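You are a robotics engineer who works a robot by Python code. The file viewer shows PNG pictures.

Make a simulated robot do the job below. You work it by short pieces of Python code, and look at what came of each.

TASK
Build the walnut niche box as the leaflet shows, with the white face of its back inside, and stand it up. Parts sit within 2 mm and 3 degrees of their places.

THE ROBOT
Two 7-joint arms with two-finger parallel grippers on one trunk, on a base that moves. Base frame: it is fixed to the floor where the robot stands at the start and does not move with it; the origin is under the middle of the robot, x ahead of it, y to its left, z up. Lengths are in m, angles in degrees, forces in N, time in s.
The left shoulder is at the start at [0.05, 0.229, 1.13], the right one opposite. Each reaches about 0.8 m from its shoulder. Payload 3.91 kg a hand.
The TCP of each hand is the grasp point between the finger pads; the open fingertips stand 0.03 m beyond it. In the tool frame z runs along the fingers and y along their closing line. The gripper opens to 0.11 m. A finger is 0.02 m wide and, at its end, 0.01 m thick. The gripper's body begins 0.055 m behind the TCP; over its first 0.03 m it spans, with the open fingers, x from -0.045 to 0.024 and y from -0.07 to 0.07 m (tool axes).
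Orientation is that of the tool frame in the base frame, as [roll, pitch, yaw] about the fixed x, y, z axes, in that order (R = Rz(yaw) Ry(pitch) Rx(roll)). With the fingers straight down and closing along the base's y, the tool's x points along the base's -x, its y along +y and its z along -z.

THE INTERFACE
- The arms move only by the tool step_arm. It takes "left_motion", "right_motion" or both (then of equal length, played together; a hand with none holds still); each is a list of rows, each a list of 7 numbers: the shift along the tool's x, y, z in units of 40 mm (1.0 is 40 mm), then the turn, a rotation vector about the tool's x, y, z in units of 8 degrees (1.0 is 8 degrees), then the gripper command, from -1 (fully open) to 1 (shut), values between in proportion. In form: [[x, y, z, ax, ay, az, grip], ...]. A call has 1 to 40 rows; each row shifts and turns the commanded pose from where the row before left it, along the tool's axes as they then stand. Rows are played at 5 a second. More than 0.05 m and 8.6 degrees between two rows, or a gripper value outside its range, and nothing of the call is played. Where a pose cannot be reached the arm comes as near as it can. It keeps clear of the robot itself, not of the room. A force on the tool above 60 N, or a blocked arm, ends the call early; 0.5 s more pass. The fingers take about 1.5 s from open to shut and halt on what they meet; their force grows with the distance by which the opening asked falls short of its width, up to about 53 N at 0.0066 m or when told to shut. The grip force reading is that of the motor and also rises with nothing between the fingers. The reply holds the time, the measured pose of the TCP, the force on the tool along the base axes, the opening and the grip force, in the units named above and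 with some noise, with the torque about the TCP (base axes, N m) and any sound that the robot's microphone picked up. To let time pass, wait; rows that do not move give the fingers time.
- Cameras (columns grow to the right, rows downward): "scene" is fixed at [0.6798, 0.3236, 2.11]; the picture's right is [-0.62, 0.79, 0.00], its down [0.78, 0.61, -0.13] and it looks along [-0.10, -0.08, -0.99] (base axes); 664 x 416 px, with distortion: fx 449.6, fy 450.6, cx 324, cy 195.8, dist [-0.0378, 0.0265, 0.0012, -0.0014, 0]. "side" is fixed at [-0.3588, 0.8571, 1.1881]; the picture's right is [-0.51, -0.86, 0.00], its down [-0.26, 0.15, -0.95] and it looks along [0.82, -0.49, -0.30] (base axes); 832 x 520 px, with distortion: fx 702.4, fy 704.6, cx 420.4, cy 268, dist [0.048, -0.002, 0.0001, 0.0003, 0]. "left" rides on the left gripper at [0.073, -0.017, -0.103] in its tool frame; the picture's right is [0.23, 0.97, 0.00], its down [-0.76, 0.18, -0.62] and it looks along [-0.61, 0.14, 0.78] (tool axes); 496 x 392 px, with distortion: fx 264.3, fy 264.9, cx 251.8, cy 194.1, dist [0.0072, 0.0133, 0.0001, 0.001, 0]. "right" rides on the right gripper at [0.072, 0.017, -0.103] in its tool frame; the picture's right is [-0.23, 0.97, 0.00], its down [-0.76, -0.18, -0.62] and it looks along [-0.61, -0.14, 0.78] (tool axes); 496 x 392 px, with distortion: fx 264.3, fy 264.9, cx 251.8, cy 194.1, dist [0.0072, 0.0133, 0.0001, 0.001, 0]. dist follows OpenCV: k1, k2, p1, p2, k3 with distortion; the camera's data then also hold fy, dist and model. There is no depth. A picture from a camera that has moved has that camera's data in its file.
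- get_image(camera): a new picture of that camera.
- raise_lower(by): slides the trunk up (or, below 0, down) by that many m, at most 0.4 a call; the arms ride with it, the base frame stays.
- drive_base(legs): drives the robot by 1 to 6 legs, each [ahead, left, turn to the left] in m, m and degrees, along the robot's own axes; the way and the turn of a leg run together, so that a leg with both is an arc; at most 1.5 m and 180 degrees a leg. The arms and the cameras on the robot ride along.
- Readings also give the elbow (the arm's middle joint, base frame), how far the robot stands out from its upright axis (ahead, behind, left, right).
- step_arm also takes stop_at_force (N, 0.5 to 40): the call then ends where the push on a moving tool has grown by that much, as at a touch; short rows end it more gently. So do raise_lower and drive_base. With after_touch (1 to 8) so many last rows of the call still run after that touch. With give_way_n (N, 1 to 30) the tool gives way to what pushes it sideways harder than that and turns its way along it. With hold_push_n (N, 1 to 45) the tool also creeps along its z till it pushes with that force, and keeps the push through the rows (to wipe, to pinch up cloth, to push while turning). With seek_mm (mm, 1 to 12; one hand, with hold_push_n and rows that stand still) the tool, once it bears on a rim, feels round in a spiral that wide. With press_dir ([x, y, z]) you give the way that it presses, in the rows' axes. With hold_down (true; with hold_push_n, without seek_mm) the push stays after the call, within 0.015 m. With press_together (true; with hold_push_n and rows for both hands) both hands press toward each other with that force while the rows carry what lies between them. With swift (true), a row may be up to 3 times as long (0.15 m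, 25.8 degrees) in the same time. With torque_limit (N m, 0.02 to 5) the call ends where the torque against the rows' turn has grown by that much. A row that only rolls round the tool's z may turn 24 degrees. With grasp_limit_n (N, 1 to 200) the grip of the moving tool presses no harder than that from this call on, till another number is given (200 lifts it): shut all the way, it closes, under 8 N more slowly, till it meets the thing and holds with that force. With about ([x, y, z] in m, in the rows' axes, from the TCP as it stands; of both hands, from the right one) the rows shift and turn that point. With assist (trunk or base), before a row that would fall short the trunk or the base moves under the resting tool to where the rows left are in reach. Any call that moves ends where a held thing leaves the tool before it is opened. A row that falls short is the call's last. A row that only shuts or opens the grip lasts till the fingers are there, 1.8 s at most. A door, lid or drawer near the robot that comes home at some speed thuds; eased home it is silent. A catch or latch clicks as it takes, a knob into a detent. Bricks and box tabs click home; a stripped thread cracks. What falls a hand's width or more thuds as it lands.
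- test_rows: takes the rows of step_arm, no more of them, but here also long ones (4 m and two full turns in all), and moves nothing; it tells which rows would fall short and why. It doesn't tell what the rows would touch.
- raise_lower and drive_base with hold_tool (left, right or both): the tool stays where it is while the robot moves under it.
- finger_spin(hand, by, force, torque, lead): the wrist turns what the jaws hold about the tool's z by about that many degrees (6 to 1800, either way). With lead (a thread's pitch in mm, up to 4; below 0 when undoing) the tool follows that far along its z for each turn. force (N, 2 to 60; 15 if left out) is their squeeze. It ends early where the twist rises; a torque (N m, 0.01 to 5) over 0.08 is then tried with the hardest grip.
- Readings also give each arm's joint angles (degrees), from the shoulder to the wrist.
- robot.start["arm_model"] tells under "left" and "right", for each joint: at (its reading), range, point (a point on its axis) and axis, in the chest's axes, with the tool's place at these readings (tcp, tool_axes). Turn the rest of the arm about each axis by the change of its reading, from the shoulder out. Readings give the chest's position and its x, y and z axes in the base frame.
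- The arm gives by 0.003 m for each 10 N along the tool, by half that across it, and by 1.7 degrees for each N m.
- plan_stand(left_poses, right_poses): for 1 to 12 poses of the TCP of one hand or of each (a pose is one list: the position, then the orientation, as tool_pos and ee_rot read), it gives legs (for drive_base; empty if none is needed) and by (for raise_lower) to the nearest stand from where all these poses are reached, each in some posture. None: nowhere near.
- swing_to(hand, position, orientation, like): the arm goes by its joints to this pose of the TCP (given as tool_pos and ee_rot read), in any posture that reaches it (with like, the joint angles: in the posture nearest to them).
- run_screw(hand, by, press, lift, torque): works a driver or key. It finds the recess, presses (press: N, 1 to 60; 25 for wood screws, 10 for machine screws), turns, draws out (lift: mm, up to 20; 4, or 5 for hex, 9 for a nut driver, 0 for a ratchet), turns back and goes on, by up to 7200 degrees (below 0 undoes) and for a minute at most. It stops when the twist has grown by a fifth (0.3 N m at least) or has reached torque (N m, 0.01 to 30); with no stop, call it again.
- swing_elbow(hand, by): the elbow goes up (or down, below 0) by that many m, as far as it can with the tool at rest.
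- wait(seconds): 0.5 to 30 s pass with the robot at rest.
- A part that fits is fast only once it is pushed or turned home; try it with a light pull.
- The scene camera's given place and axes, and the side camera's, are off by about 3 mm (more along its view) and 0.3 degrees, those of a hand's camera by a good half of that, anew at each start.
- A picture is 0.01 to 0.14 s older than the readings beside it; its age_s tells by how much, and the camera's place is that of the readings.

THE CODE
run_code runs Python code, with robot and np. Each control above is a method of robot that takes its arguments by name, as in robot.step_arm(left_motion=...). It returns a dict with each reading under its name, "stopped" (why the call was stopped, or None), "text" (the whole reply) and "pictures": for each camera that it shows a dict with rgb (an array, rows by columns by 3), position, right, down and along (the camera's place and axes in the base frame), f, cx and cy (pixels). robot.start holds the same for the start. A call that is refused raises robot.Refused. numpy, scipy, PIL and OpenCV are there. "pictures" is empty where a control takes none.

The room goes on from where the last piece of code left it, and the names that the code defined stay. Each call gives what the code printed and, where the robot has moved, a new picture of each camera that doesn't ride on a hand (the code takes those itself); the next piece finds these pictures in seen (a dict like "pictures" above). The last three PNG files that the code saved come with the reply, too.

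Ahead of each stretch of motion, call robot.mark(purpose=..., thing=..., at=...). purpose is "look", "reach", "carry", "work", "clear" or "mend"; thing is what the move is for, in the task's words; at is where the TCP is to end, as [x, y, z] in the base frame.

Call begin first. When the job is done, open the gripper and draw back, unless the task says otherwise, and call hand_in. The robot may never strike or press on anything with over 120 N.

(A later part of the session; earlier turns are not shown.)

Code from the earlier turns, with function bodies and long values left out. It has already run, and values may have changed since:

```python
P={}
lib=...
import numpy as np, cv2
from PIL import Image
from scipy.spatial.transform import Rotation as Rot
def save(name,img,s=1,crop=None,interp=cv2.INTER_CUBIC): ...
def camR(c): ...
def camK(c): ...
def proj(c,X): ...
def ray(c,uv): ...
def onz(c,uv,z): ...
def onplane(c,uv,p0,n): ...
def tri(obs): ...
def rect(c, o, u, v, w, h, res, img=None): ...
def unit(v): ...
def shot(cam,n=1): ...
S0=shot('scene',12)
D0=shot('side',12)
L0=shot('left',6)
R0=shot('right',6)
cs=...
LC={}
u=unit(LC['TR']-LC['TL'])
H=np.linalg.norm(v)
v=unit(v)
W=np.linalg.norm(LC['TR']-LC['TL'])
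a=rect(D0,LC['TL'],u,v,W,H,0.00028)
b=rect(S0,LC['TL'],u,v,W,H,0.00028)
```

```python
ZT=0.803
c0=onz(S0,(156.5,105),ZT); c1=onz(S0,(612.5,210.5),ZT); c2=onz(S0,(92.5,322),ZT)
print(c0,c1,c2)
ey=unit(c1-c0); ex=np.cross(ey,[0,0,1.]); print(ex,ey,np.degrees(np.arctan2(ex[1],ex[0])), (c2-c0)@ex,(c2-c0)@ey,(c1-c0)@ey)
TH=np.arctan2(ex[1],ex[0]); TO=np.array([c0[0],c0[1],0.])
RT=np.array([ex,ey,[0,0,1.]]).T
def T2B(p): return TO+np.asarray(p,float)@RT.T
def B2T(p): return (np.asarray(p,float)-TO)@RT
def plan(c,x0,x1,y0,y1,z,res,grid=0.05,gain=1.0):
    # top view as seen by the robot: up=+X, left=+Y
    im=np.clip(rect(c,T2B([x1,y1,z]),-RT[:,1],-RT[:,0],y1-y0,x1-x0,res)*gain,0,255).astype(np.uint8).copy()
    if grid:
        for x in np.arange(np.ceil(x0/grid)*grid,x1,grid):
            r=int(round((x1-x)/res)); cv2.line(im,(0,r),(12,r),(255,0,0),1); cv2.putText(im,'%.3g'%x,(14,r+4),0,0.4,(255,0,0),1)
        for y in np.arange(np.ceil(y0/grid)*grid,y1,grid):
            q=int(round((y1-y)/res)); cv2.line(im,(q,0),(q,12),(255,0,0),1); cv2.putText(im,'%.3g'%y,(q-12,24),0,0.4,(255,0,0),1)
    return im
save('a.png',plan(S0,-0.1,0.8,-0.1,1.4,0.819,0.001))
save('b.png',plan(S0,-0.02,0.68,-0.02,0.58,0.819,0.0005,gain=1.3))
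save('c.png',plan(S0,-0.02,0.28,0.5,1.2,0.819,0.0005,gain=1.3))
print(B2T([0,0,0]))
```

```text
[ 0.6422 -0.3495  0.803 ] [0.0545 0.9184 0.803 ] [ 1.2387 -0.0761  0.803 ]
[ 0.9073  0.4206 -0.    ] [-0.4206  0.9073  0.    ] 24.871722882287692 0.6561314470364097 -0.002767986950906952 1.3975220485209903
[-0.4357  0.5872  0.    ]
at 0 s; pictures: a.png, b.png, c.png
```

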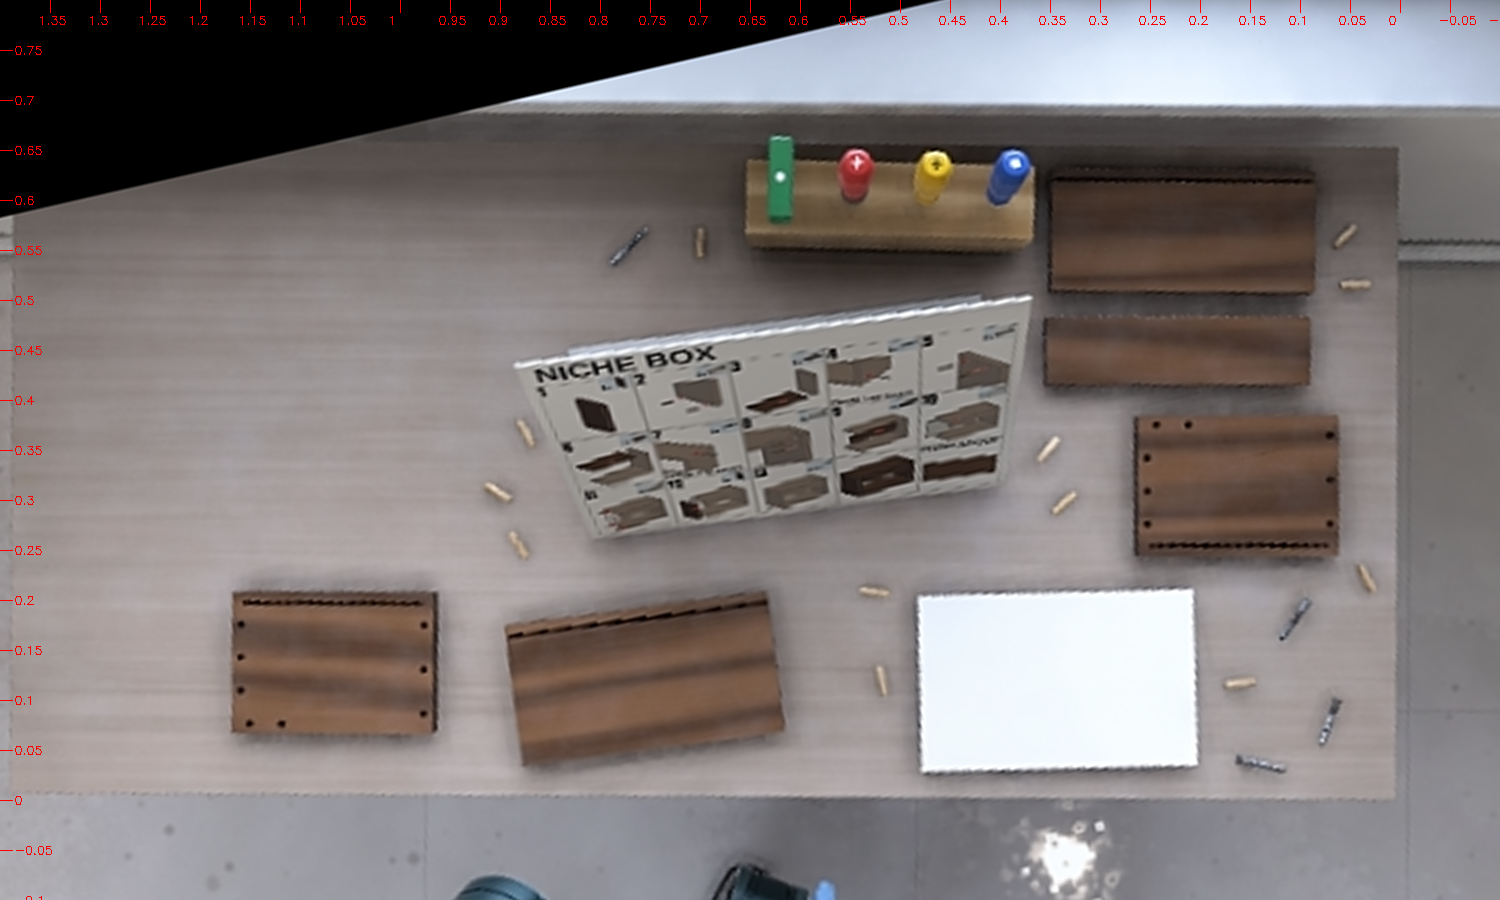

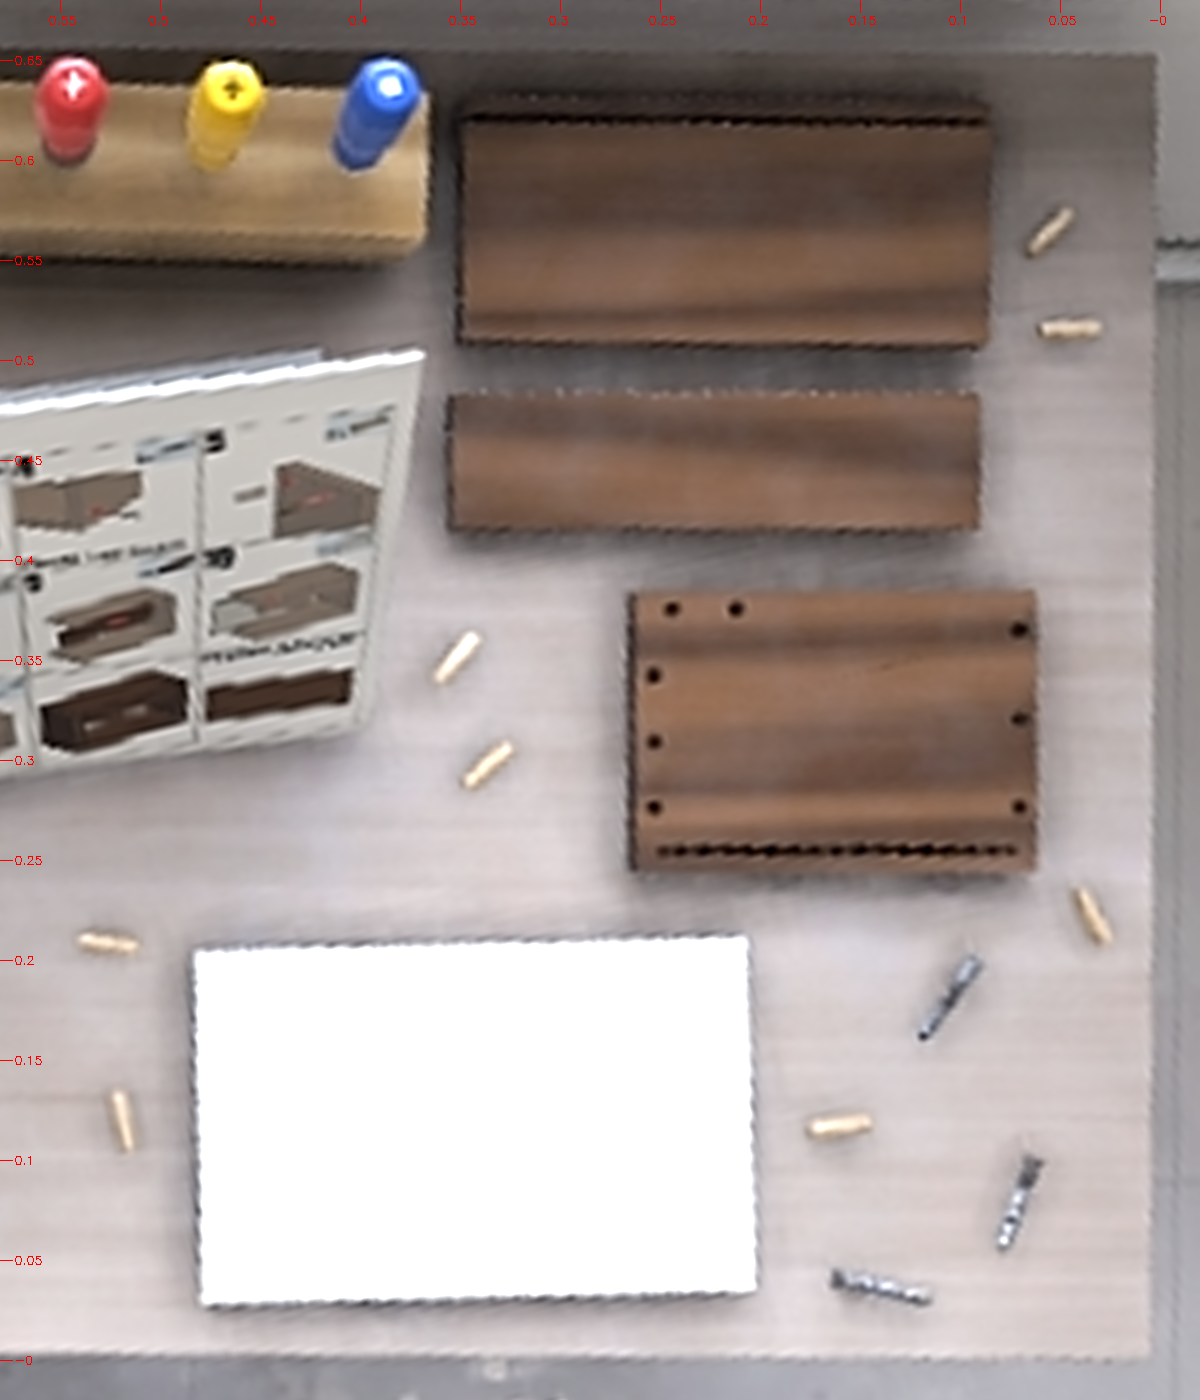

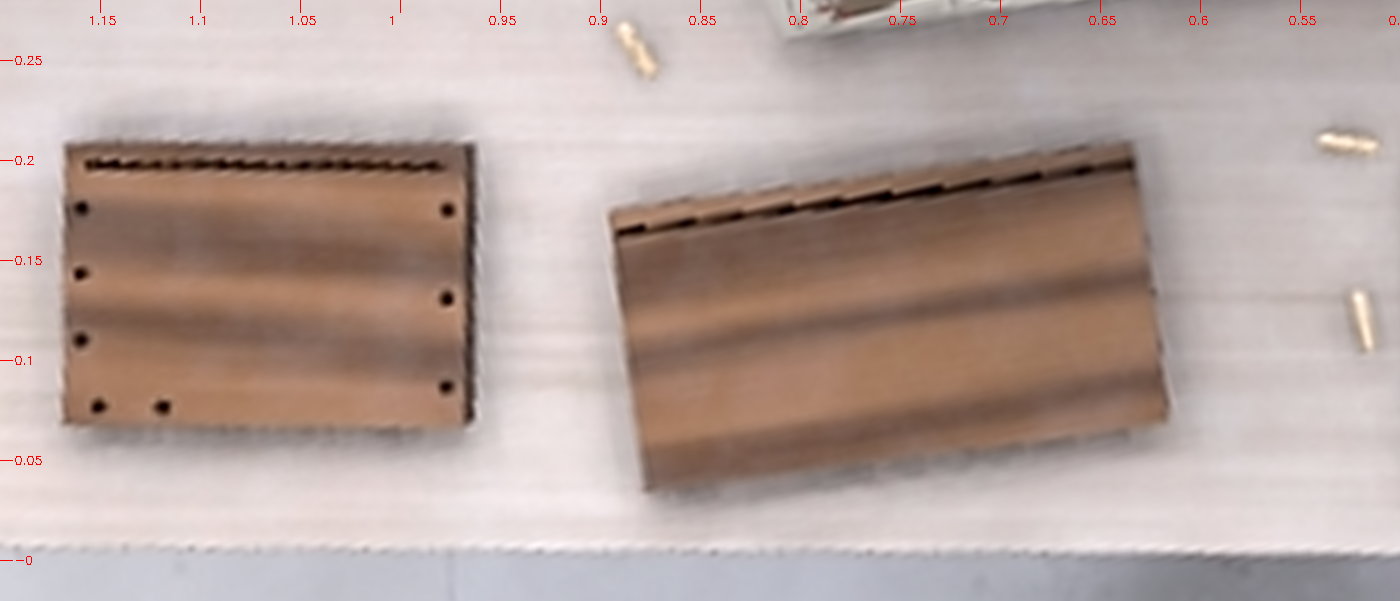

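```python
save('a.png',S0['rgb']*1.4,4.5,(180,0,520,160))
save('b.png',plan(S0,-0.9,0.9,-0.9,1.6,0.0,0.002,grid=0.1,gain=1.2))
save('c.png',D0['rgb']*1.5,2.5,(420,0,832,520))
for k in LC: print(k,B2T(LC[k]))
def pose_T(p,R):
    Rb=RT@R
    return list(T2B(p))+list(Rot.from_matrix(Rb).as_euler('xyz',degrees=True))
def Rdown(yaw): return Rot.from_euler('z',yaw,degrees=True).as_matrix()@np.diag([-1,1,-1.])
def stand_of(legs):
    x,y,h=0,0,0
    for a,l,t in legs:
        x+=a*np.cos(h)-l*np.sin(h); y+=a*np.sin(h)+l*np.cos(h); h+=np.radians(t)
    return B2T([x,y,0])[:2],np.degrees(h-TH)
for nm,p in {'key':[0.595,0.62,0.95],'d1':[0.565,0.054,0.835],'s4':[0.554,0.771,0.835],'side':[0.32,0.07,1.07]}.items():
    for hand in ('left','right'):
        try:
            r=robot.plan_stand(**{hand+'_poses':[pose_T(p,Rdown(0))]})
            print(nm,hand,{k:v for k,v in r.items() if k not in('pictures',)}, stand_of(r['legs']) if r.get('legs') is not None else None)
        except Exception as e: print(nm,hand,e)
```

```text
TL [0.4119 0.8302 1.0682]
TR [0.4674 0.4137 1.0677]
BL [0.2604 0.8144 0.812 ]
BR [0.3167 0.3991 0.8086]
key left {'stopped': None, 'text': 'legs: [[0.225, 0.075, 0.0], [0.0, 0.0, -60.0]]\nby: 0.0', 'legs': [[0.225, 0.075, 0.0], [0.0, 0.0, -60.0]], 'by': 0.0} (array([-0.2   ,  0.5606]), np.float64(-84.87172288228768))
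key right {'stopped': None, 'text': 'legs: None\nby: None', 'legs': None, 'by': None} None
d1 left {'stopped': None, 'text': 'legs: [[0.825, -0.675, 0.0]]\nby: 0.0', 'legs': [[0.825, -0.675, 0.0]], 'by': 0.0} (array([ 0.0289, -0.3722]), np.float64(-24.871722882287692))
d1 right {'stopped': None, 'text': 'legs: [[0.9, -0.6, 0.0], [0.0, 0.0, 90.0]]\nby: -0.1', 'legs': [[0.9, -0.6, 0.0], [0.0, 0.0, 90.0]], 'by': -0.1} (array([ 0.1285, -0.3357]), np.float64(65.1282771177123))
s4 left {'stopped': None, 'text': 'legs: [[0.15, 0.3, 0.0], [0.0, 0.0, -60.0]]\nby: -0.2', 'legs': [[0.15, 0.3, 0.0], [0.0, 0.0, -60.0]], 'by': -0.2} (array([-0.1734,  0.7963]), np.float64(-84.87172288228768))
s4 right {'stopped': None, 'text': 'legs: [[0.075, 0.375, 0.0], [0.0, 0.0, 90.0]]\nby: -0.1', 'legs': [[0.075, 0.375, 0.0], [0.0, 0.0, 90.0]], 'by': -0.1} (array([-0.2099,  0.8959]), np.float64(65.1282771177123))
side left {'stopped': None, 'text': 'legs: [[0.3, -0.225, 0.0], [0.0, 0.0, -30.0]]\nby: 0.0', 'legs': [[0.3, -0.225, 0.0], [0.0, 0.0, -30.0]], 'by': 0.0} (array([-0.2581,  0.2569]), np.float64(-54.871722882287685))
side right {'stopped': None, 'text': 'legs: [[0.3, -0.075, 0.0], [0.0, 0.0, 30.0]]\nby: 0.0', 'legs': [[0.3, -0.075, 0.0], [0.0, 0.0, 30.0]], 'by': 0.0} (array([-0.195,  0.393]), np.float64(5.128277117712305))
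at 0 s; pictures: scene, side, a.png, b.png, c.png
```

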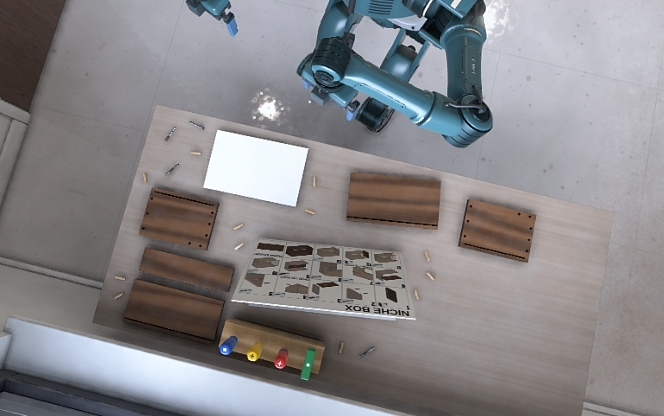

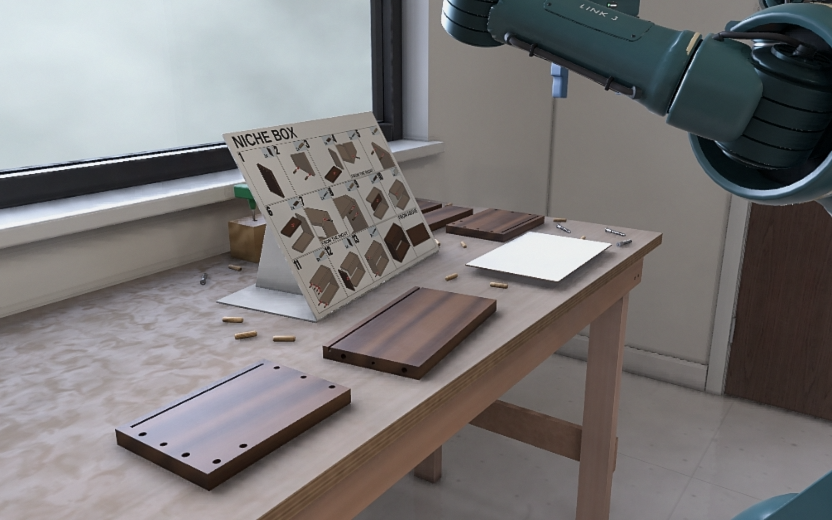

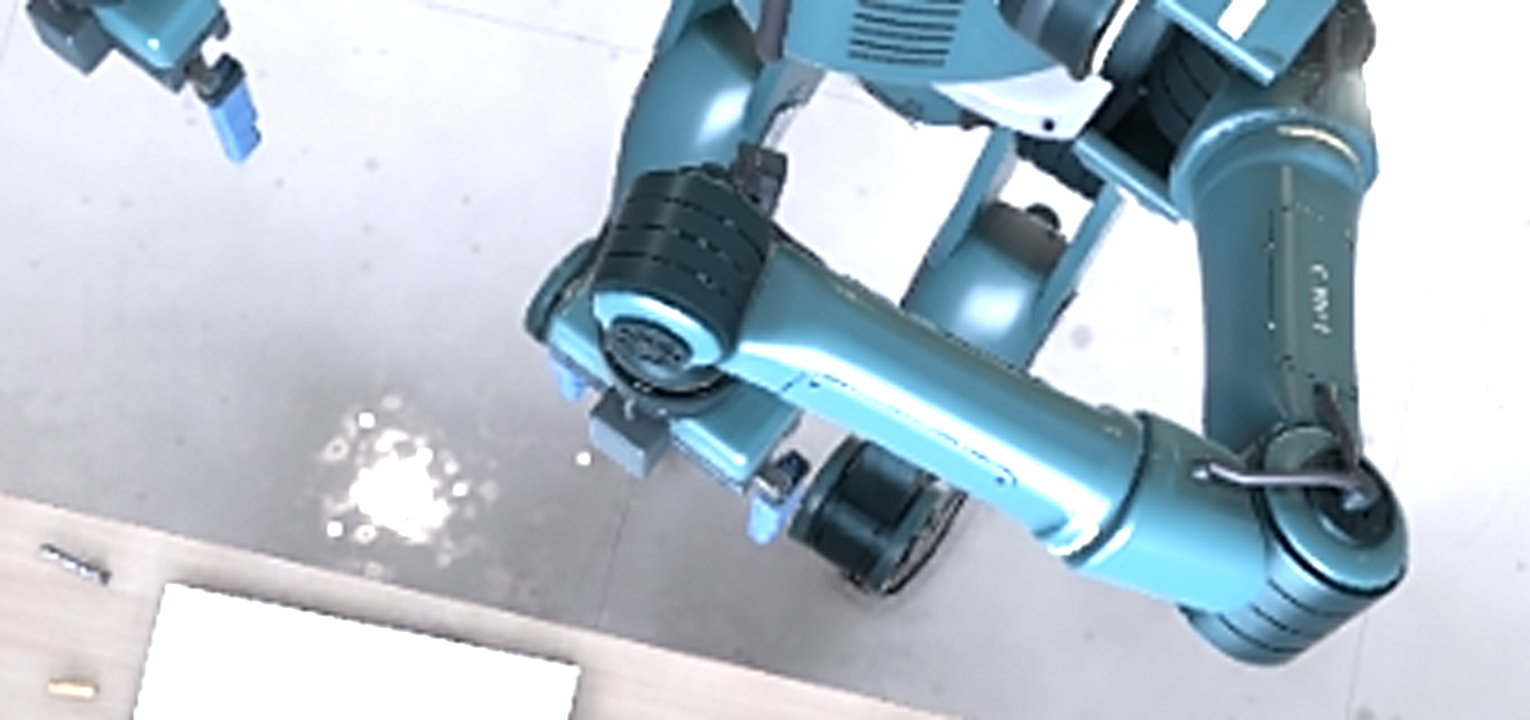

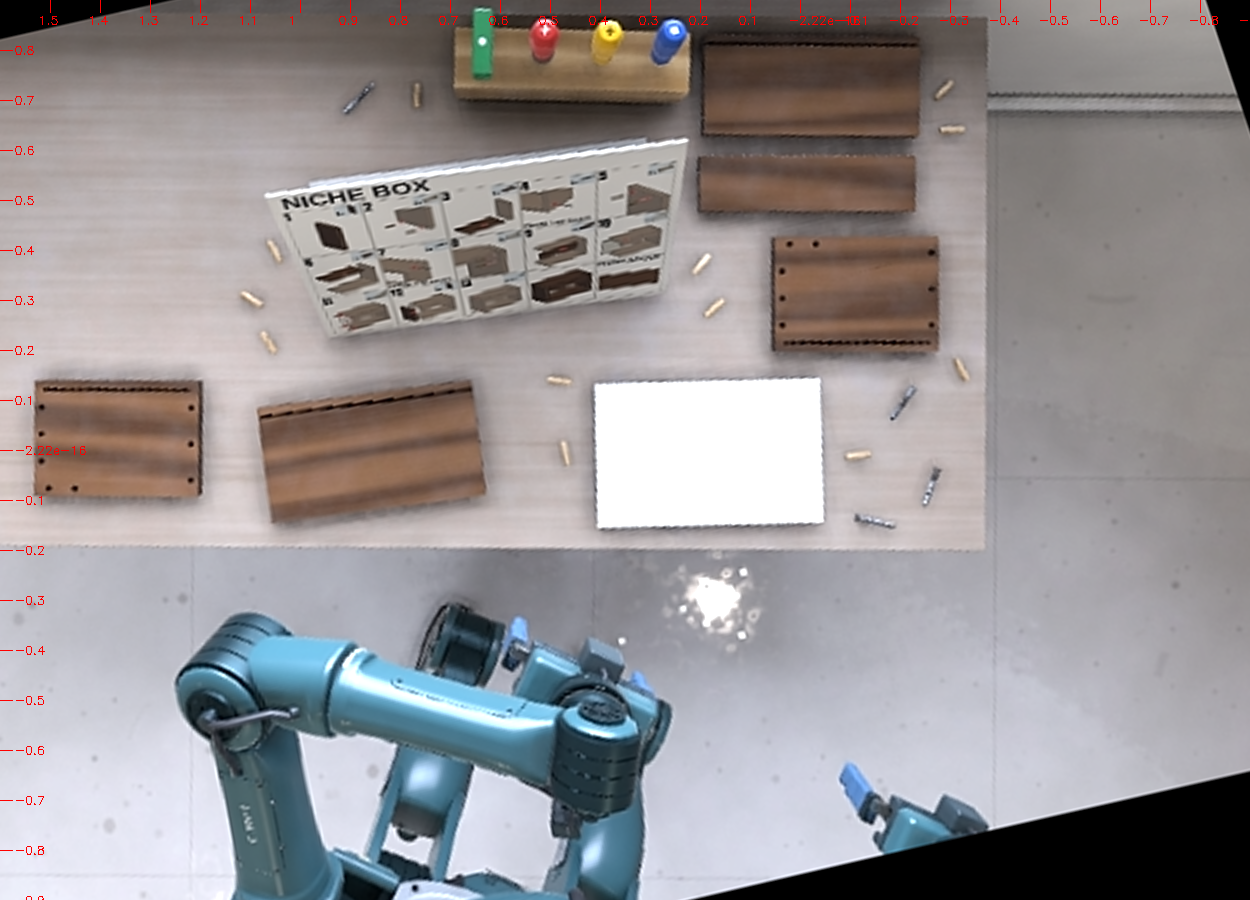

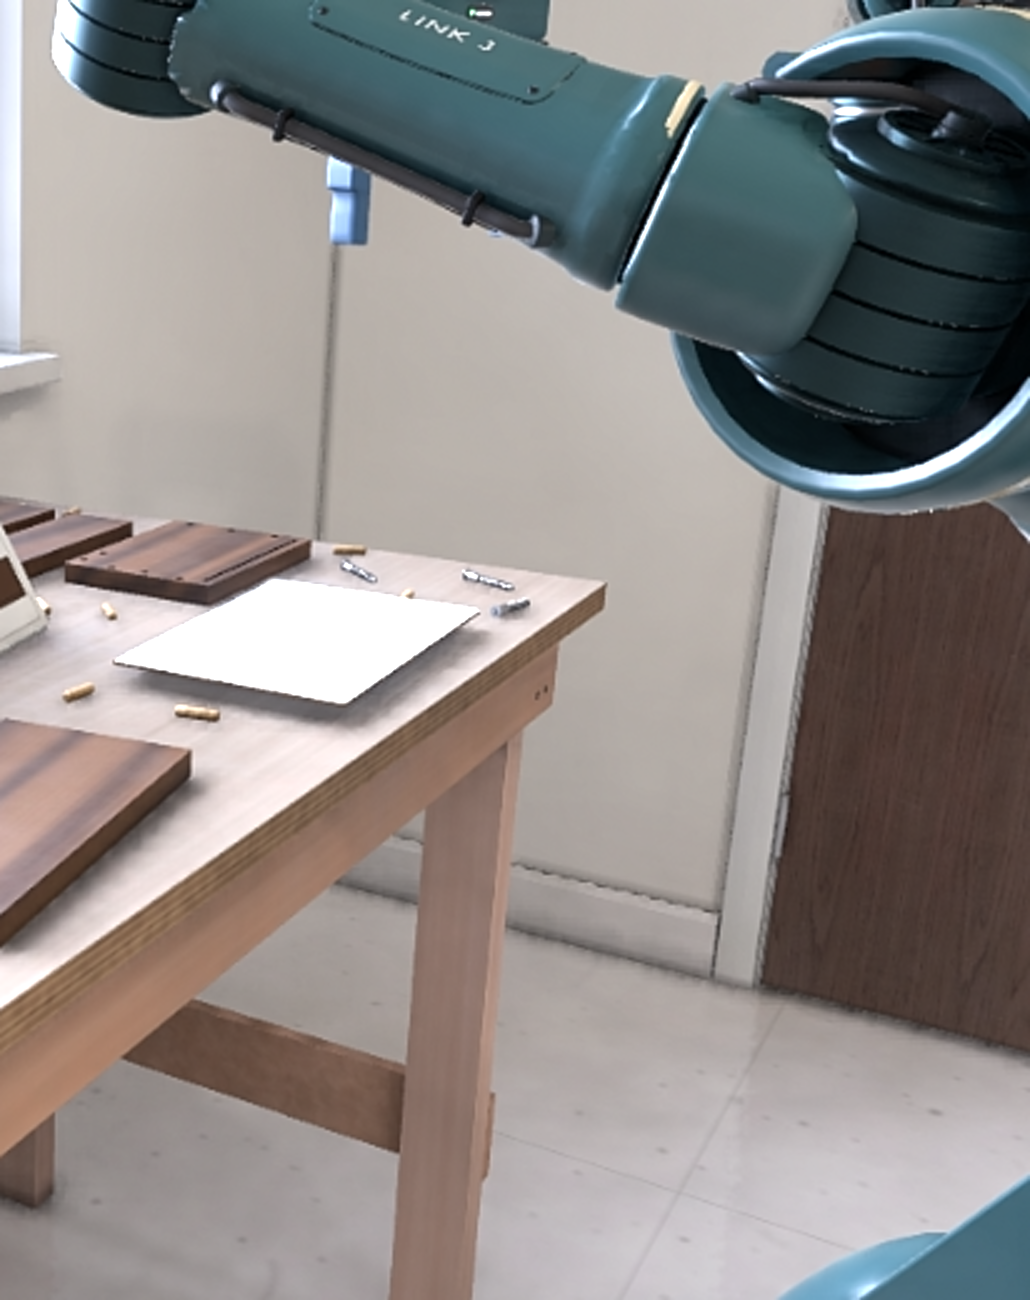

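```python
for i in range(4):
    r=robot.get_image(camera='left'); p=r['pictures']['left']; print(r['text'],r['taken'],p['position'],p['right'],p['along'],p['age_s'])
r=robot.test_rows(left_motion=[[-2,0,3,0,0,0,-1],[-8,0,0,0,0,0,-1]])
print(r)
r=robot.test_rows(right_motion=[[0,0,3,0,0,0,-1]])
print(r)
print([m for m in dir(robot) if not m.startswith('_')])
# sill, wall, rack, key
for k,(a,b) in {'key top near end':((306.5,380),(234,187)),'rack corner':((319,374),(228.5,222)),'foot corner':((0,0),(216,301.5))}.items():
    if a[0]: X,e=tri([(S0,a),(D0,b)]); print(k,B2T(X),e)
    else: print(k,B2T(onz(D0,b,0.805)))
print('sill end',B2T(tri([(S0,(9,317)),(D0,(443,142))])[0]),tri([(S0,(9,317)),(D0,(443,142))])[1])
print('right wall',B2T(onz(D0,(706,390),0)),B2T(onz(D0,(600,365),0)))
print('leg',B2T(onz(D0,(433,482),0)))
for uv in [(376,115),(310,75)]:
    print(onz(S0,uv,0.08))
```

```text
taken  [0.3278 0.1007 1.2507] [-0.2281  0.9736 -0.0008] [ 0.6065  0.1415 -0.7824] 0.035
taken  [0.3278 0.1007 1.2507] [-0.2281  0.9736 -0.0008] [ 0.6065  0.1415 -0.7824] 0.035
taken  [0.3278 0.1007 1.2507] [-0.2281  0.9736 -0.0008] [ 0.6065  0.1415 -0.7824] 0.035
taken  [0.3278 0.1007 1.2507] [-0.2281  0.9736 -0.0008] [ 0.6065  0.1415 -0.7824] 0.035
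{'stopped': None, 'text': 'left hand would fall short: row 2 (row 2: the arm is stretched; short by 0.155 m and 0.0 degrees; no clear posture reaches the last pose from here; it does with the base 0.2 m ahead and 0.0 to the left; with assist the robot looks for a place from which the rows are in reach)', 'left hand would fall short': 'row 2 (row 2: the arm is stretched; short by 0.155 m and 0.0 degrees; no clear posture reaches the last pose from here; it does with the base 0.2 m ahead and 0.0 to the left; with assist the robot looks for a place from which the rows are in reach)', 'pictures': {}}
{'stopped': None, 'text': 'every row is in reach', 'every row is in reach': '', 'pictures': {}}
['Refused', 'start']
key top near end [0.6338 0.6245 0.9342] [array([0.1, 0.1]), array([0.2, 0. ])]
rack corner [0.6263 0.6533 0.8735] [array([-0.3, -0.5]), array([-0.9, -0.1])]
foot corner [0.4541 0.8341 0.805 ]
sill end [ 0.661  -0.1556  0.9346] [array([0.2, 0.5]), array([ 0.5, -0.1])]
right wall [ 0.0504 -0.9798  0.    ] [ 0.4388 -0.9634  0.    ]
leg [0.5526 0.0537 0.    ]
[0.0254 0.1193 0.08  ]
[ 0.0625 -0.2444  0.08  ]
at 0 s; pictures: scene, side
```

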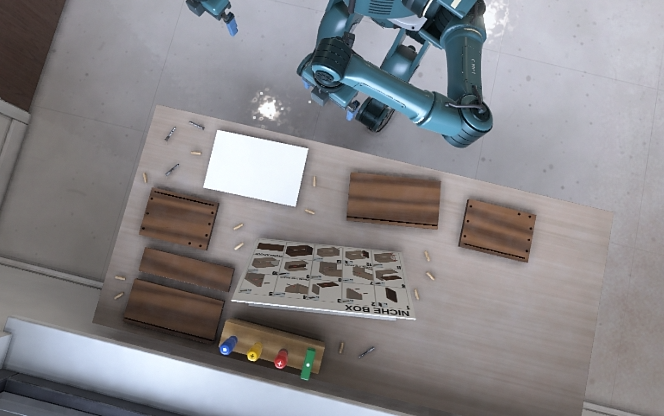

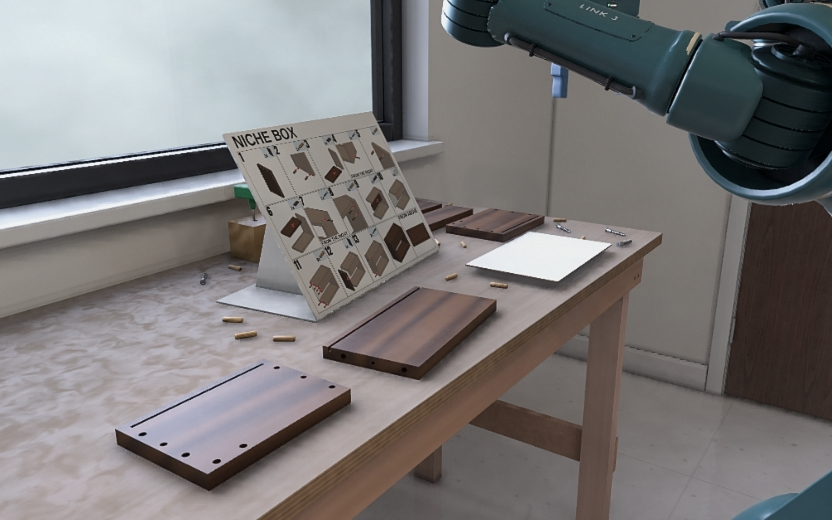

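```python
lib2 = r'''
AM=robot.start['arm_model']
HANDS=('left','right')
def rotm(ax,deg): return Rot.from_rotvec(unit(ax)*np.radians(deg)).as_matrix()
def Rzx(z,x):
    z=unit(z); x=np.asarray(x,float); x=unit(x-z*(x@z)); return np.array([x,np.cross(z,x),z]).T
def hv(deg): return np.array([np.cos(np.radians(deg)),np.sin(np.radians(deg)),0.])
EX,EY,EZ=np.eye(3)
def ang(Ra,Rb): return np.degrees(Rot.from_matrix(Ra.T@Rb).magnitude())
def rv(R): return np.degrees(Rot.from_matrix(R).as_rotvec())
_A={h:dict(at=np.array(AM[h]['at']),rg=np.array(AM[h]['range']),pt=np.array(AM[h]['point']),ax=np.array([unit(a) for a in AM[h]['axis']]),tcp=np.array(AM[h]['tcp']),R=Rot.from_matrix(np.array(AM[h]['tool_axes']).T).as_matrix()) for h in HANDS}
def _rod(a,t):
    K=np.array([[0,-a[2],a[1]],[a[2],0,-a[0]],[-a[1],a[0],0]]); return np.eye(3)+np.sin(t)*K+(1-np.cos(t))*K@K
def fk(h,q):
    A=_A[h]; R=np.eye(3); t=np.zeros(3); pts=[]; axs=[]
    for i in range(7):
        pts.append(R@A['pt'][i]+t); axs.append(R@A['ax'][i])
        Q=_rod(A['ax'][i],np.radians(q[i]-A['at'][i])); t=t+R@(A['pt'][i]-Q@A['pt'][i]); R=R@Q
    return R@A['tcp']+t,R@A['R'],np.array(pts),np.array(axs)
def ik(h,p,R,q0,it=40,null=0.0):
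    q=np.array(q0,float); rg=_A[h]['rg']; mid=rg.mean(1); half=(rg[:,1]-rg[:,0])/2
    for k in range(it):
        pp,RR,pts,axs=fk(h,q)
        e=np.r_[p-pp,0.25*Rot.from_matrix(R@RR.T).as_rotvec()]
        J=np.vstack([np.cross(axs,pp-pts).T,0.25*axs.T])
        s=(q-mid)/half; w=1/(1+30*np.maximum(0,np.abs(s)-0.8)**2*25)
        Jp=(J*w).T@np.linalg.inv((J*w)@J.T+1e-5*np.eye(6))
        dq=Jp@e
        if null and k<4: dq+=(np.eye(7)-Jp@J)@(-null*s**5)
        m=np.abs(dq).max()
        if m>0.4: dq*=0.4/m
        q=np.clip(q+np.degrees(dq),rg[:,0]+2,rg[:,1]-2)
        if np.linalg.norm(e)<2e-4 and k>=4: break
    pp,RR,_,_=fk(h,q)
    return q,np.linalg.norm(p-pp)+0.25*np.radians(ang(R,RR))
def margin(h,q): rg=_A[h]['rg']; return float(np.min(np.minimum(q-rg[:,0],rg[:,1]-q)))
ST={}; CMD={}; LOG=[]
def upd(r,sync=()):
    if 'left_tool_pos' not in r: return
    ST['raw']=r
    for h in HANDS:
        ST[h]=dict(p=B2T(r[h+'_tool_pos']),R=RT.T@Rot.from_euler('xyz',r[h+'_ee_rot'],degrees=True).as_matrix(),
          F=np.array(r[h+'_force'])@RT,M=np.array(r[h+'_wrist_torque'])@RT,w=r[h+'_grip_width'],gf=r[h+'_grip_force'],q=np.array(r[h+'_joint angles']),el=B2T(r[h+'_elbow']))
    ST['chest']=B2T(r['chest position']); ST['Rc']=RT.T@Rot.from_matrix(np.array(r['chest axes']).T).as_matrix()
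    ST['head']=np.degrees(np.arctan2(ST['Rc'][1,0],ST['Rc'][0,0]))
    for h in sync: CMD[h]=(ST[h]['p'].copy(),ST[h]['R'].copy(),CMD[h][2] if h in CMD else -1.)
    LOG.append({k:v for k,v in r.items() if k!='pictures'})
STD={'stopped','text','pictures','time_s','trunk travel left (down, up)','robot x, y, heading','stands out','chest position','chest axes'}|{h+'_'+k for h in HANDS for k in ('tool_pos','ee_rot','force','wrist_torque','grip_width','grip_force','joint angles','elbow')}
def show(hs=HANDS):
    r=ST['raw']
    print('t',r['time_s'],'stopped',r['stopped'],'chest',ST['chest'],'head %.1f'%ST['head'],{k:v for k,v in r.items() if k not in STD and k!='arm_model'})
    for h in ([hs] if isinstance(hs,str) else hs):
        s=ST[h]; print(' ',h,'p',s['p'],'z',s['R'][:,2].round(3),'x',s['R'][:,0].round(3),'err mm',((s['p']-CMD[h][0])*1e3).round(1),'deg',rv(s['R']@CMD[h][1].T).round(1))
        print('     F',s['F'].round(1),'M',s['M'].round(2),'w',s['w'],'gf',s['gf'],'q',s['q'].round(0),'el',s['el'].round(3))
def G(w): return float(np.clip(1-2*w/0.11,-1,1))
def path(h,wps,v=0.04,w=8.,blend=0.06,n=None,start=None):
    # waypoints (p,R,g); None keeps; corners are rounded; eased ends
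    K=[start or CMD[h]]
    for wp in wps:
        wp=tuple(wp)+(None,)*(3-len(wp)); K.append(tuple(K[-1][i] if wp[i] is None else (np.asarray(wp[i],float) if i<2 else float(wp[i])) for i in range(3)))
    L=np.array([max(np.linalg.norm(b[0]-a[0])/v,ang(a[1],b[1])/w,1e-3) for a,b in zip(K,K[1:])]); S=np.r_[0,np.cumsum(L)]
    def lerp(a,b,f): return (a[0]+f*(b[0]-a[0]),a[1]@Rot.from_rotvec(f*Rot.from_matrix(a[1].T@b[1]).as_rotvec()).as_matrix(),a[2]+f*(b[2]-a[2]))
    def lin(s):
        i=int(np.clip(np.searchsorted(S,s)-1,0,len(L)-1)); return lerp(K[i],K[i+1],(s-S[i])/L[i])
    def at(s):
        for i in range(1,len(K)-1):
            b=min(blend/v,L[i-1]*0.45,L[i]*0.45)
            if abs(s-S[i])<b:
                f=(s-S[i]+b)/(2*b); return lerp(lerp(lin(S[i]-b),K[i],f),lerp(K[i],lin(S[i]+b),f),f)
        return lin(s)
    N=n or int(np.ceil(S[-1]))+1
    sp=np.ones(N)
    if N>=3: sp[0]=sp[-1]=0.5
    return [at(s) for s in np.cumsum(sp)/sp.sum()*S[-1]]
def rows_of(h,poses,start=None):
    a=start or CMD[h]; out=[]
    for b in poses:
        out.append([float(x) for x in np.r_[a[1].T@(b[0]-a[0])/0.04,rv(a[1].T@b[1])/8,np.clip(b[2],-1,1)]]); a=b
    return out
def both(lw,rw,**k):
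    n=max(len(path('left',lw,**k)),len(path('right',rw,**k)))
    return dict(left=path('left',lw,n=n,**k),right=path('right',rw,n=n,**k))
def _pad(d):
    n=max(len(v) for v in d.values()); return {h:list(v)+[v[-1]]*(n-len(v)) for h,v in d.items()},n
def test(**d):
    d,n=_pad(d); k=int(np.ceil(n/40)); idx=list(range(n-1,-1,-k))[::-1]
    r=robot.test_rows(**{h+'_motion':rows_of(h,[v[i] for i in idx]) for h,v in d.items()})
    print('test(%d rows):'%n,r['text']); return 'every row' in r['text']
def go(left=None,right=None,quiet=False,**kw):
    d,n=_pad({h:v for h,v in (('left',left),('right',right)) if v is not None})
    for i in range(0,n,40):
        r=robot.step_arm(**{h+'_motion':rows_of(h,v[i:i+40]) for h,v in d.items()},**kw)
        for h,v in d.items(): CMD[h]=v[i:i+40][-1]
        odd=r['stopped'] or any(k in kw for k in ('hold_push_n','give_way_n','assist'))
        upd(r,sync=tuple(d) if odd else ())
        if r['stopped']: break
    if not quiet: show(tuple(d))
    return r
def still(h,n=1,g=None): c=CMD[h]; return [(c[0],c[1],c[2] if g is None else g)]*n
def mark(purpose,thing,at): robot.mark(purpose=purpose,thing=thing,at=[round(float(x),4) for x in T2B(at)])
def leg_to(a,b):
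    # one arc leg from stand a=(x,y,heading) to stand b
    t=(b[2]-a[2]+180)%360-180; d=rotm(EZ,-a[2]-t/2)@np.array([b[0]-a[0],b[1]-a[1],0]); th=np.radians(t)
    k=1 if abs(th)<1e-6 else (th/2)/np.sin(th/2)
    return [float(d[0]*k),float(d[1]*k),float(t)]
def stand(): return (ST['chest'][0],ST['chest'][1],ST['head'])
def _ride(c0,R0,hold=None):
    for h in HANDS:
        if hold in (h,'both'): continue
        Q=ST['Rc']@R0.T; CMD[h]=(ST['chest']+Q@(CMD[h][0]-c0),Q@CMD[h][1],CMD[h][2])
def drive(*stands,**kw):
    a=stand(); legs=[]
    for b in stands: legs.append(leg_to(a,b)); a=b
    c0,R0=ST['chest'].copy(),ST['Rc'].copy()
    r=robot.drive_base(legs=legs,**kw); upd(r); _ride(c0,R0,kw.get('hold_tool')); show(); return r
def lift(by,**kw):
    c0,R0=ST['chest'].copy(),ST['Rc'].copy()
    r=robot.raise_lower(by=float(by),**kw); upd(r); _ride(c0,R0,kw.get('hold_tool')); show(); return r
def wait(s=0.5):
    r=robot.wait(seconds=s); upd(r); return r
def camT(p):
    p=dict(p); p['position']=B2T(p['position'])
    for k in ('right','down','along'): p[k]=np.asarray(p[k])@RT
    return p
PICS=[]
def pic(cam,n=3):
    acc=0
    for i in range(n):
        p=robot.get_image(camera=cam)['pictures'][cam]; acc=acc+p['rgb'].astype(np.float32)
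    p=camT(p); p['rgb']=acc/n; p['name']=cam; p['t']=ST['raw']['time_s']
    if cam in HANDS: p['tp']=ST[cam]['p'].copy(); p['tR']=ST[cam]['R'].copy(); p['w']=ST[cam]['w']
    PICS.append(p); p['id']=len(PICS)-1
    return p
def top(c,x0,x1,y0,y1,z,res,grid=0.02,gain=1.0):
    im=np.clip(rect(c,[x1,y1,z],-EY,-EX,y1-y0,x1-x0,res)*gain,0,255).astype(np.uint8).copy()
    if grid:
        for x in np.arange(np.ceil(x0/grid)*grid,x1,grid):
            r=int(round((x1-x)/res)); cv2.line(im,(0,r),(12,r),(255,0,0),1); cv2.putText(im,'%g'%round(x,3),(14,r+4),0,0.4,(255,0,0),1)
        for y in np.arange(np.ceil(y0/grid)*grid,y1,grid):
            q=int(round((y1-y)/res)); cv2.line(im,(q,0),(q,12),(255,0,0),1); cv2.putText(im,'%g'%round(y,3),(q-12,24),0,0.4,(255,0,0),1)
    return im
# clearance model: boxes (centre, axes, half sizes)
OBS={}
def obox(name,lo,hi): lo=np.array(lo,float); hi=np.array(hi,float); OBS[name]=((lo+hi)/2,np.eye(3),(hi-lo)/2)
def bdist(b,X):
    q=np.abs((X-b[0])@b[1])-b[2]; return np.linalg.norm(np.maximum(q,0),axis=-1)+np.minimum(q.max(-1),0)
def _grid(xs,ys,zs): return np.array([[x,y,z] for x in xs for y in ys for z in zs])
BODY=np.vstack([_grid([-0.045,-0.01,0.024],[-0.07,-0.035,0,0.035,0.07],[-0.055,-0.085]),_grid([-0.045,0.035],[-0.06,0,0.06],[-0.12]),_grid([0.055,0.09],[-0.04,0.04],[-0.09,-0.125])])
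def arm_pts(h,q,ch,Rc):
    p,R,pts,_=fk(h,q); W=pts@Rc.T+ch
    f=np.linspace(0,1,7)[:,None]
    return W[1]+f*(W[3]-W[1]),W[3]+f*(W[5]-W[3]),W[5]+f[::2]*(W[6]-W[5])
def clear(h,q,ch,Rc,p,R):
    ua,fa,wr=arm_pts(h,q,ch,Rc); B=BODY@R.T+p; best=(9,'')
    for n,b in OBS.items():
        for nm,X,r in (('upper',ua,0.065),('fore',fa,0.05),('wrist',wr,0.048),('hand',B,0)):
            d=bdist(b,X).min()-r
            if d<best[0]: best=(round(float(d),3),nm+'-'+n)
    return best
def chest_of(s):
    return (ST['chest'],ST['Rc']) if s is None else (np.array([s[0],s[1],s[3] if len(s)>3 else ST['chest'][2]]),rotm(EZ,s[2]))
def sim(h,poses,s=None,q0=None,verbose=True,null=0.1):
    ch,Rc=chest_of(s); q=ST[h]['q'] if q0 is None else q0; we=0; wm=999; wc=(9,'',0)
    for i,(p,R,g) in enumerate(poses):
        q,e=ik(h,Rc.T@(p-ch),Rc.T@R,q,null=null); we=max(we,e); wm=min(wm,margin(h,q)); c=clear(h,q,ch,Rc,p,R)
        if c[0]<wc[0]: wc=c+(i,)
    if verbose: print(' sim',h,len(poses),'err %.4f'%we,'margin %.0f'%wm,'clear',wc,'q',q.round(0),'el',(Rc@fk(h,q)[2][3]+ch).round(2))
    return q,we,wm,wc
def ik_all(h,p,R,s=None,n=30,seed=0,top=6):
    ch,Rc=chest_of(s); rg=_A[h]['rg']; rs=np.random.RandomState(seed); out=[]
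    for i in range(n):
        q,e=ik(h,Rc.T@(np.asarray(p)-ch),Rc.T@R,rg.mean(1)+(rs.rand(7)-0.5)*0.7*(rg[:,1]-rg[:,0]),it=60,null=0.1)
        if e<1e-3 and all(np.abs(q-o[1]).max()>25 for o in out): out.append((margin(h,q),q))
    out.sort(key=lambda o:-o[0])
    for m,q in out[:top]: print('  ',h,'m %.0f'%m,q.round(0),'el',(Rc@fk(h,q)[2][3]+ch).round(2),clear(h,q,ch,Rc,np.asarray(p),R))
    if not out: print('  ',h,'none')
    return [q for m,q in out]
'''
open('/workdir/lib2.py','w').write(lib2); exec(lib2)
upd(robot.start,sync=HANDS); show()
S0t,D0t,L0t,R0t=[camT(p) for p in (S0,D0,L0,R0)]
for p,n in ((S0t,'scene'),(D0t,'side'),(L0t,'left'),(R0t,'right')):
    p['name']=n; p['t']=0
    if n in HANDS: p['tp']=ST[n]['p'].copy(); p['tR']=ST[n]['R'].copy(); p['w']=ST[n]['w']
    PICS.append(p); p['id']=len(PICS)-1
obox('table',[0,0,0.69],[0.656,1.4,0.803]); obox('wall',[0.69,-1,0],[1,2,0.935]); obox('wall2',[0.69,-1,0],[1,-0.12,2.5]); obox('sill',[0.655,-0.16,0.9],[1,2,0.935]); obox('window',[0.76,-1,0],[1,2,2.5])
obox('rack',[0.555,0.365,0.8],[0.635,0.655,0.875]); obox('drivers',[0.575,0.38,0.87],[0.615,0.565,1.0])
tl,tr,bl,br=[B2T(LC[k]) for k in ('TL','TR','BL','BR')]
uu=unit(tr-tl); vv=unit(bl-tl); vv=unit(vv-uu*(uu@vv))
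OBS['leaflet']=((tl+tr+bl+br)/4,np.array([uu,vv,np.cross(uu,vv)]).T,np.array([0.211,0.15,0.003]))
obox('foot',[0.33,0.45,0.8],[0.49,0.80,0.93])
for h in HANDS:
    p,R,pts,_=fk(h,ST[h]['q']); print(h,ST['Rc']@p+ST['chest']-ST[h]['p'])
    print(np.round(fk(h,[0,0,0,0,0,0,0])[2],3), fk(h,[0,0,0,0,0,0,0])[1].round(2))
```

```text
t 0.0 stopped None chest [-0.4355  0.5869  1.131 ] head -24.9 {}
  left p [-0.024   0.5249  1.1471] z [ 0.  0. -1.] x [-0.908  0.419  0.   ] err mm [0. 0. 0.] deg [0. 0. 0.]
     F [ 0.2  0.  -0.5] M [-0.    0.01  0.  ] w 0.1098 gf 0.1 q [ 112.   33.  -79.  100.  -67.  108. -107.] el [-0.002  0.81   1.235]
  right p [-0.1942  0.1919  1.0691] z [-0. -0. -1.] x [-0.907  0.421  0.   ] err mm [0. 0. 0.] deg [0. 0. 0.]
     F [ 0.2 -0.5 -0.2] M [ 0.03 -0.03 -0.02] w 0.11 gf 0.1 q [ -23.  136.   30.  115.  -51.   72. -139.] el [-0.477  0.128  1.337]
left [0.0003 0.0002 0.0014]
[[ 0.05   0.165  0.   ]
 [ 0.05   0.229  0.   ]
 [ 0.05   0.229 -0.093]
 [ 0.07   0.229 -0.31 ]
 [ 0.05   0.229 -0.406]
 [ 0.05   0.229 -0.61 ]
 [ 0.05   0.229 -0.665]] [[-1.  0. -0.]
 [ 0.  1.  0.]
 [ 0.  0. -1.]]
right [-0.0004 -0.0003  0.0007]
[[ 0.05  -0.165  0.   ]
 [ 0.05  -0.229  0.   ]
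 [ 0.05  -0.229 -0.093]
 [ 0.07  -0.229 -0.31 ]
 [ 0.05  -0.229 -0.406]
 [ 0.05  -0.229 -0.61 ]
 [ 0.05  -0.229 -0.665]] [[-1.  0.  0.]
 [ 0.  1.  0.]
 [-0.  0. -1.]]
at 0 s; pictures: none, as the robot has not moved
```

```python
for s in [(-0.436,0.587,-25,1.131),(-0.44,0.80,-20,1.08),(-0.45,0.85,-30,1.08),(-0.48,0.8,-25,1.05)]:
    print('A',s)
    ik_all('right',[-0.035,0.755,0.811],Rzx(EX,EY),s,top=3)
    ik_all('left',[0.2,0.765,0.84],Rzx([0.2,0,-1],-EX),s,top=2)
for s in [(0.15,-0.33,90,1.15),(0.12,-0.3,75,1.15),(0.05,-0.3,60,1.15)]:
    print('E',s)
    ik_all('right',[0.362,0.07,0.95],Rzx(-EX,EZ),s,top=3)
    ik_all('right',[0.362,0.07,0.95],Rzx(-EX,-EZ),s,top=3)
    ik_all('left',[0.32,0.07,1.25],Rzx(-EZ,-EX),s,top=2)
```

```text
A (-0.436, 0.587, -25, 1.131)
   right none
   left m 43 [ 70.  66. -82.  87.  74. -72.  49.] el [-0.05  0.97  1.08] (0.069, 'hand-leaflet')
   left m 42 [  80.   66.  -95.   87. -103.   68. -130.] el [-0.05  0.96  1.1 ] (0.069, 'hand-leaflet')
A (-0.44, 0.8, -20, 1.08)
   right m 24 [ -1.   1. -57. 103. 105.  39. -19.] el [-0.46  0.57  0.77] (0.09, 'hand-table')
   right m 10 [-18. -13. -40. 103. -85. -16. 153.] el [-0.51  0.67  0.79] (0.09, 'hand-table')
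   right m 9 [  58.    5. -116.  103.  -39.  -92. -163.] el [-0.23  0.47  0.91] (0.09, 'hand-table')
   left m 35 [ 84.  26. -90.  66.  77. -80.  61.] el [-0.01  1.01  1.05] (0.069, 'hand-leaflet')
   left m 35 [  96.   24. -112.   66.  -87.   69. -118.] el [-0.   1.   1.1] (0.069, 'hand-leaflet')
A (-0.45, 0.85, -30, 1.08)
   right m 27 [  7.   4. -61. 101. 115.  34. -20.] el [-0.48  0.6   0.77] (0.09, 'hand-table')
   right m 12 [-11. -11. -41. 101. -55. -12. 129.] el [-0.52  0.71  0.78] (0.09, 'hand-table')
   right m 10 [  59.    6. -114.  101.  -41.  -78. -162.] el [-0.3   0.48  0.91] (0.09, 'hand-table')
   left m 34 [  97.   32. -113.   69.  -88.   69. -113.] el [0.02 1.02 1.1 ] (0.069, 'hand-leaflet')
   left m 32 [ 81.  34. -84.  69.  72. -83.  65.] el [0.02 1.03 1.04] (0.069, 'hand-leaflet')
A (-0.48, 0.8, -25, 1.05)
   right m 19 [  9.  -4. -60.  98. 117.  40. -26.] el [-0.46  0.58  0.75] (0.09, 'hand-table')
   right m 11 [  66.   -1. -115.   98.  -30.  -85. -161.] el [-0.27  0.48  0.92] (0.09, 'hand-table')
   right m 3 [  91.  -20. -139.   98.   -3.  -95. -131.] el [-0.22  0.56  1.04] (0.09, 'hand-table')
   left m 37 [  97.   29. -110.   60.  -86.   73. -124.] el [-0.03  0.99  1.08] (0.069, 'hand-leaflet')
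   left m 33 [ 86.  31. -88.  60.  78. -82.  55.] el [-0.03  1.    1.03] (0.069, 'hand-leaflet')
E (0.15, -0.33, 90, 1.15)
   right m 48 [  36.   68.  -59.   96.  -13.   65. -109.] el [ 0.66 -0.19  1.05] (-0.034, 'upper-wall2')
   right m 43 [ 14.  56. -25.  96. -32.  72. -94.] el [ 0.63 -0.22  0.98] (-0.006, 'upper-wall2')
   right m 31 [  81.   69. -116.   96.   10.   65. -128.] el [ 0.66 -0.15  1.12] (-0.036, 'upper-wall2')
   right m 48 [ 42.  69. -67.  96.  -9.  65.  68.] el [ 0.66 -0.19  1.06] (-0.037, 'upper-wall2')
   right m 47 [ 22.  62. -38.  96. -23.  68.  79.] el [ 0.65 -0.21  1.01] (-0.023, 'upper-wall2')
   right m 27 [  8.  34.   1.  96. 124. -88. -77.] el [ 0.55 -0.23  0.9 ] (0.052, 'fore-sill')
   left none
E (0.12, -0.3, 75, 1.15)
   right m 42 [  51.   52.  -71.   86.  -18.   73. -104.] el [ 0.62 -0.21  1.03] (0.003, 'upper-wall2')
   right m 33 [ 31.  41. -35.  86. -41.  82. -88.] el [ 0.58 -0.23  0.95] (0.035, 'fore-sill')
   right m 24 [ 24.  31. -19.  86. 126. -91. 100.] el [ 0.53 -0.23  0.91] (0.054, 'fore-sill')
   right m 43 [ 55.  53. -76.  86. -15.  72.  73.] el [ 0.62 -0.21  1.04] (0.0, 'upper-wall2')
   right m 38 [ 39.  47. -51.  86. -31.  77.  85.] el [ 0.6  -0.22  0.99] (0.022, 'upper-wall2')
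   right m 19 [ 35.  45. -44.  86. 145. -79. -92.] el [ 0.59 -0.23  0.97] (0.028, 'fore-sill')
   left m 11 [ 141.  -12. -114.   52.  149.  -99.  -17.] el [ 0.04 -0.03  1.38] (0.341, 'upper-table')
   left m 2 [ 122.  -10.  -78.   52.  113. -113.   -4.] el [0.05 0.03 1.32] (0.341, 'upper-table')
E (0.05, -0.3, 60, 1.15)
   right m 21 [  63.   29.  -78.   55.  -20.   94. -104.] el [ 0.51 -0.22  1.03] (0.054, 'fore-sill')
   right m 17 [ 55.  26. -57.  55. 145. -98.  84.] el [ 0.5  -0.22  0.99] (0.054, 'fore-sill')
   right m 13 [ 49.  21. -41.  55. -48. 102. -91.] el [ 0.47 -0.22  0.97] (0.054, 'fore-sill')
   right m 22 [ 67.  29. -85.  55. -14.  93.  73.] el [ 0.52 -0.21  1.04] (0.054, 'fore-sill')
   right m 8 [  46.   17.  -30.   55.  123. -107.  -87.] el [ 0.45 -0.21  0.95] (0.054, 'fore-sill')
   right m 7 [  62.   28.  -73.   55.  157.  -94. -102.] el [ 0.51 -0.22  1.02] (0.054, 'fore-sill')
   left m 13 [ 140.   -9. -122.   50.  151.  -99.  -12.] el [0.03 0.   1.38] (0.33, 'upper-table')
   left m 2 [ 122.   -5.  -83.   50.  113. -113.    1.] el [0.05 0.06 1.32] (0.33, 'upper-table')
at 0 s; pictures: none, as the robot has not moved
```

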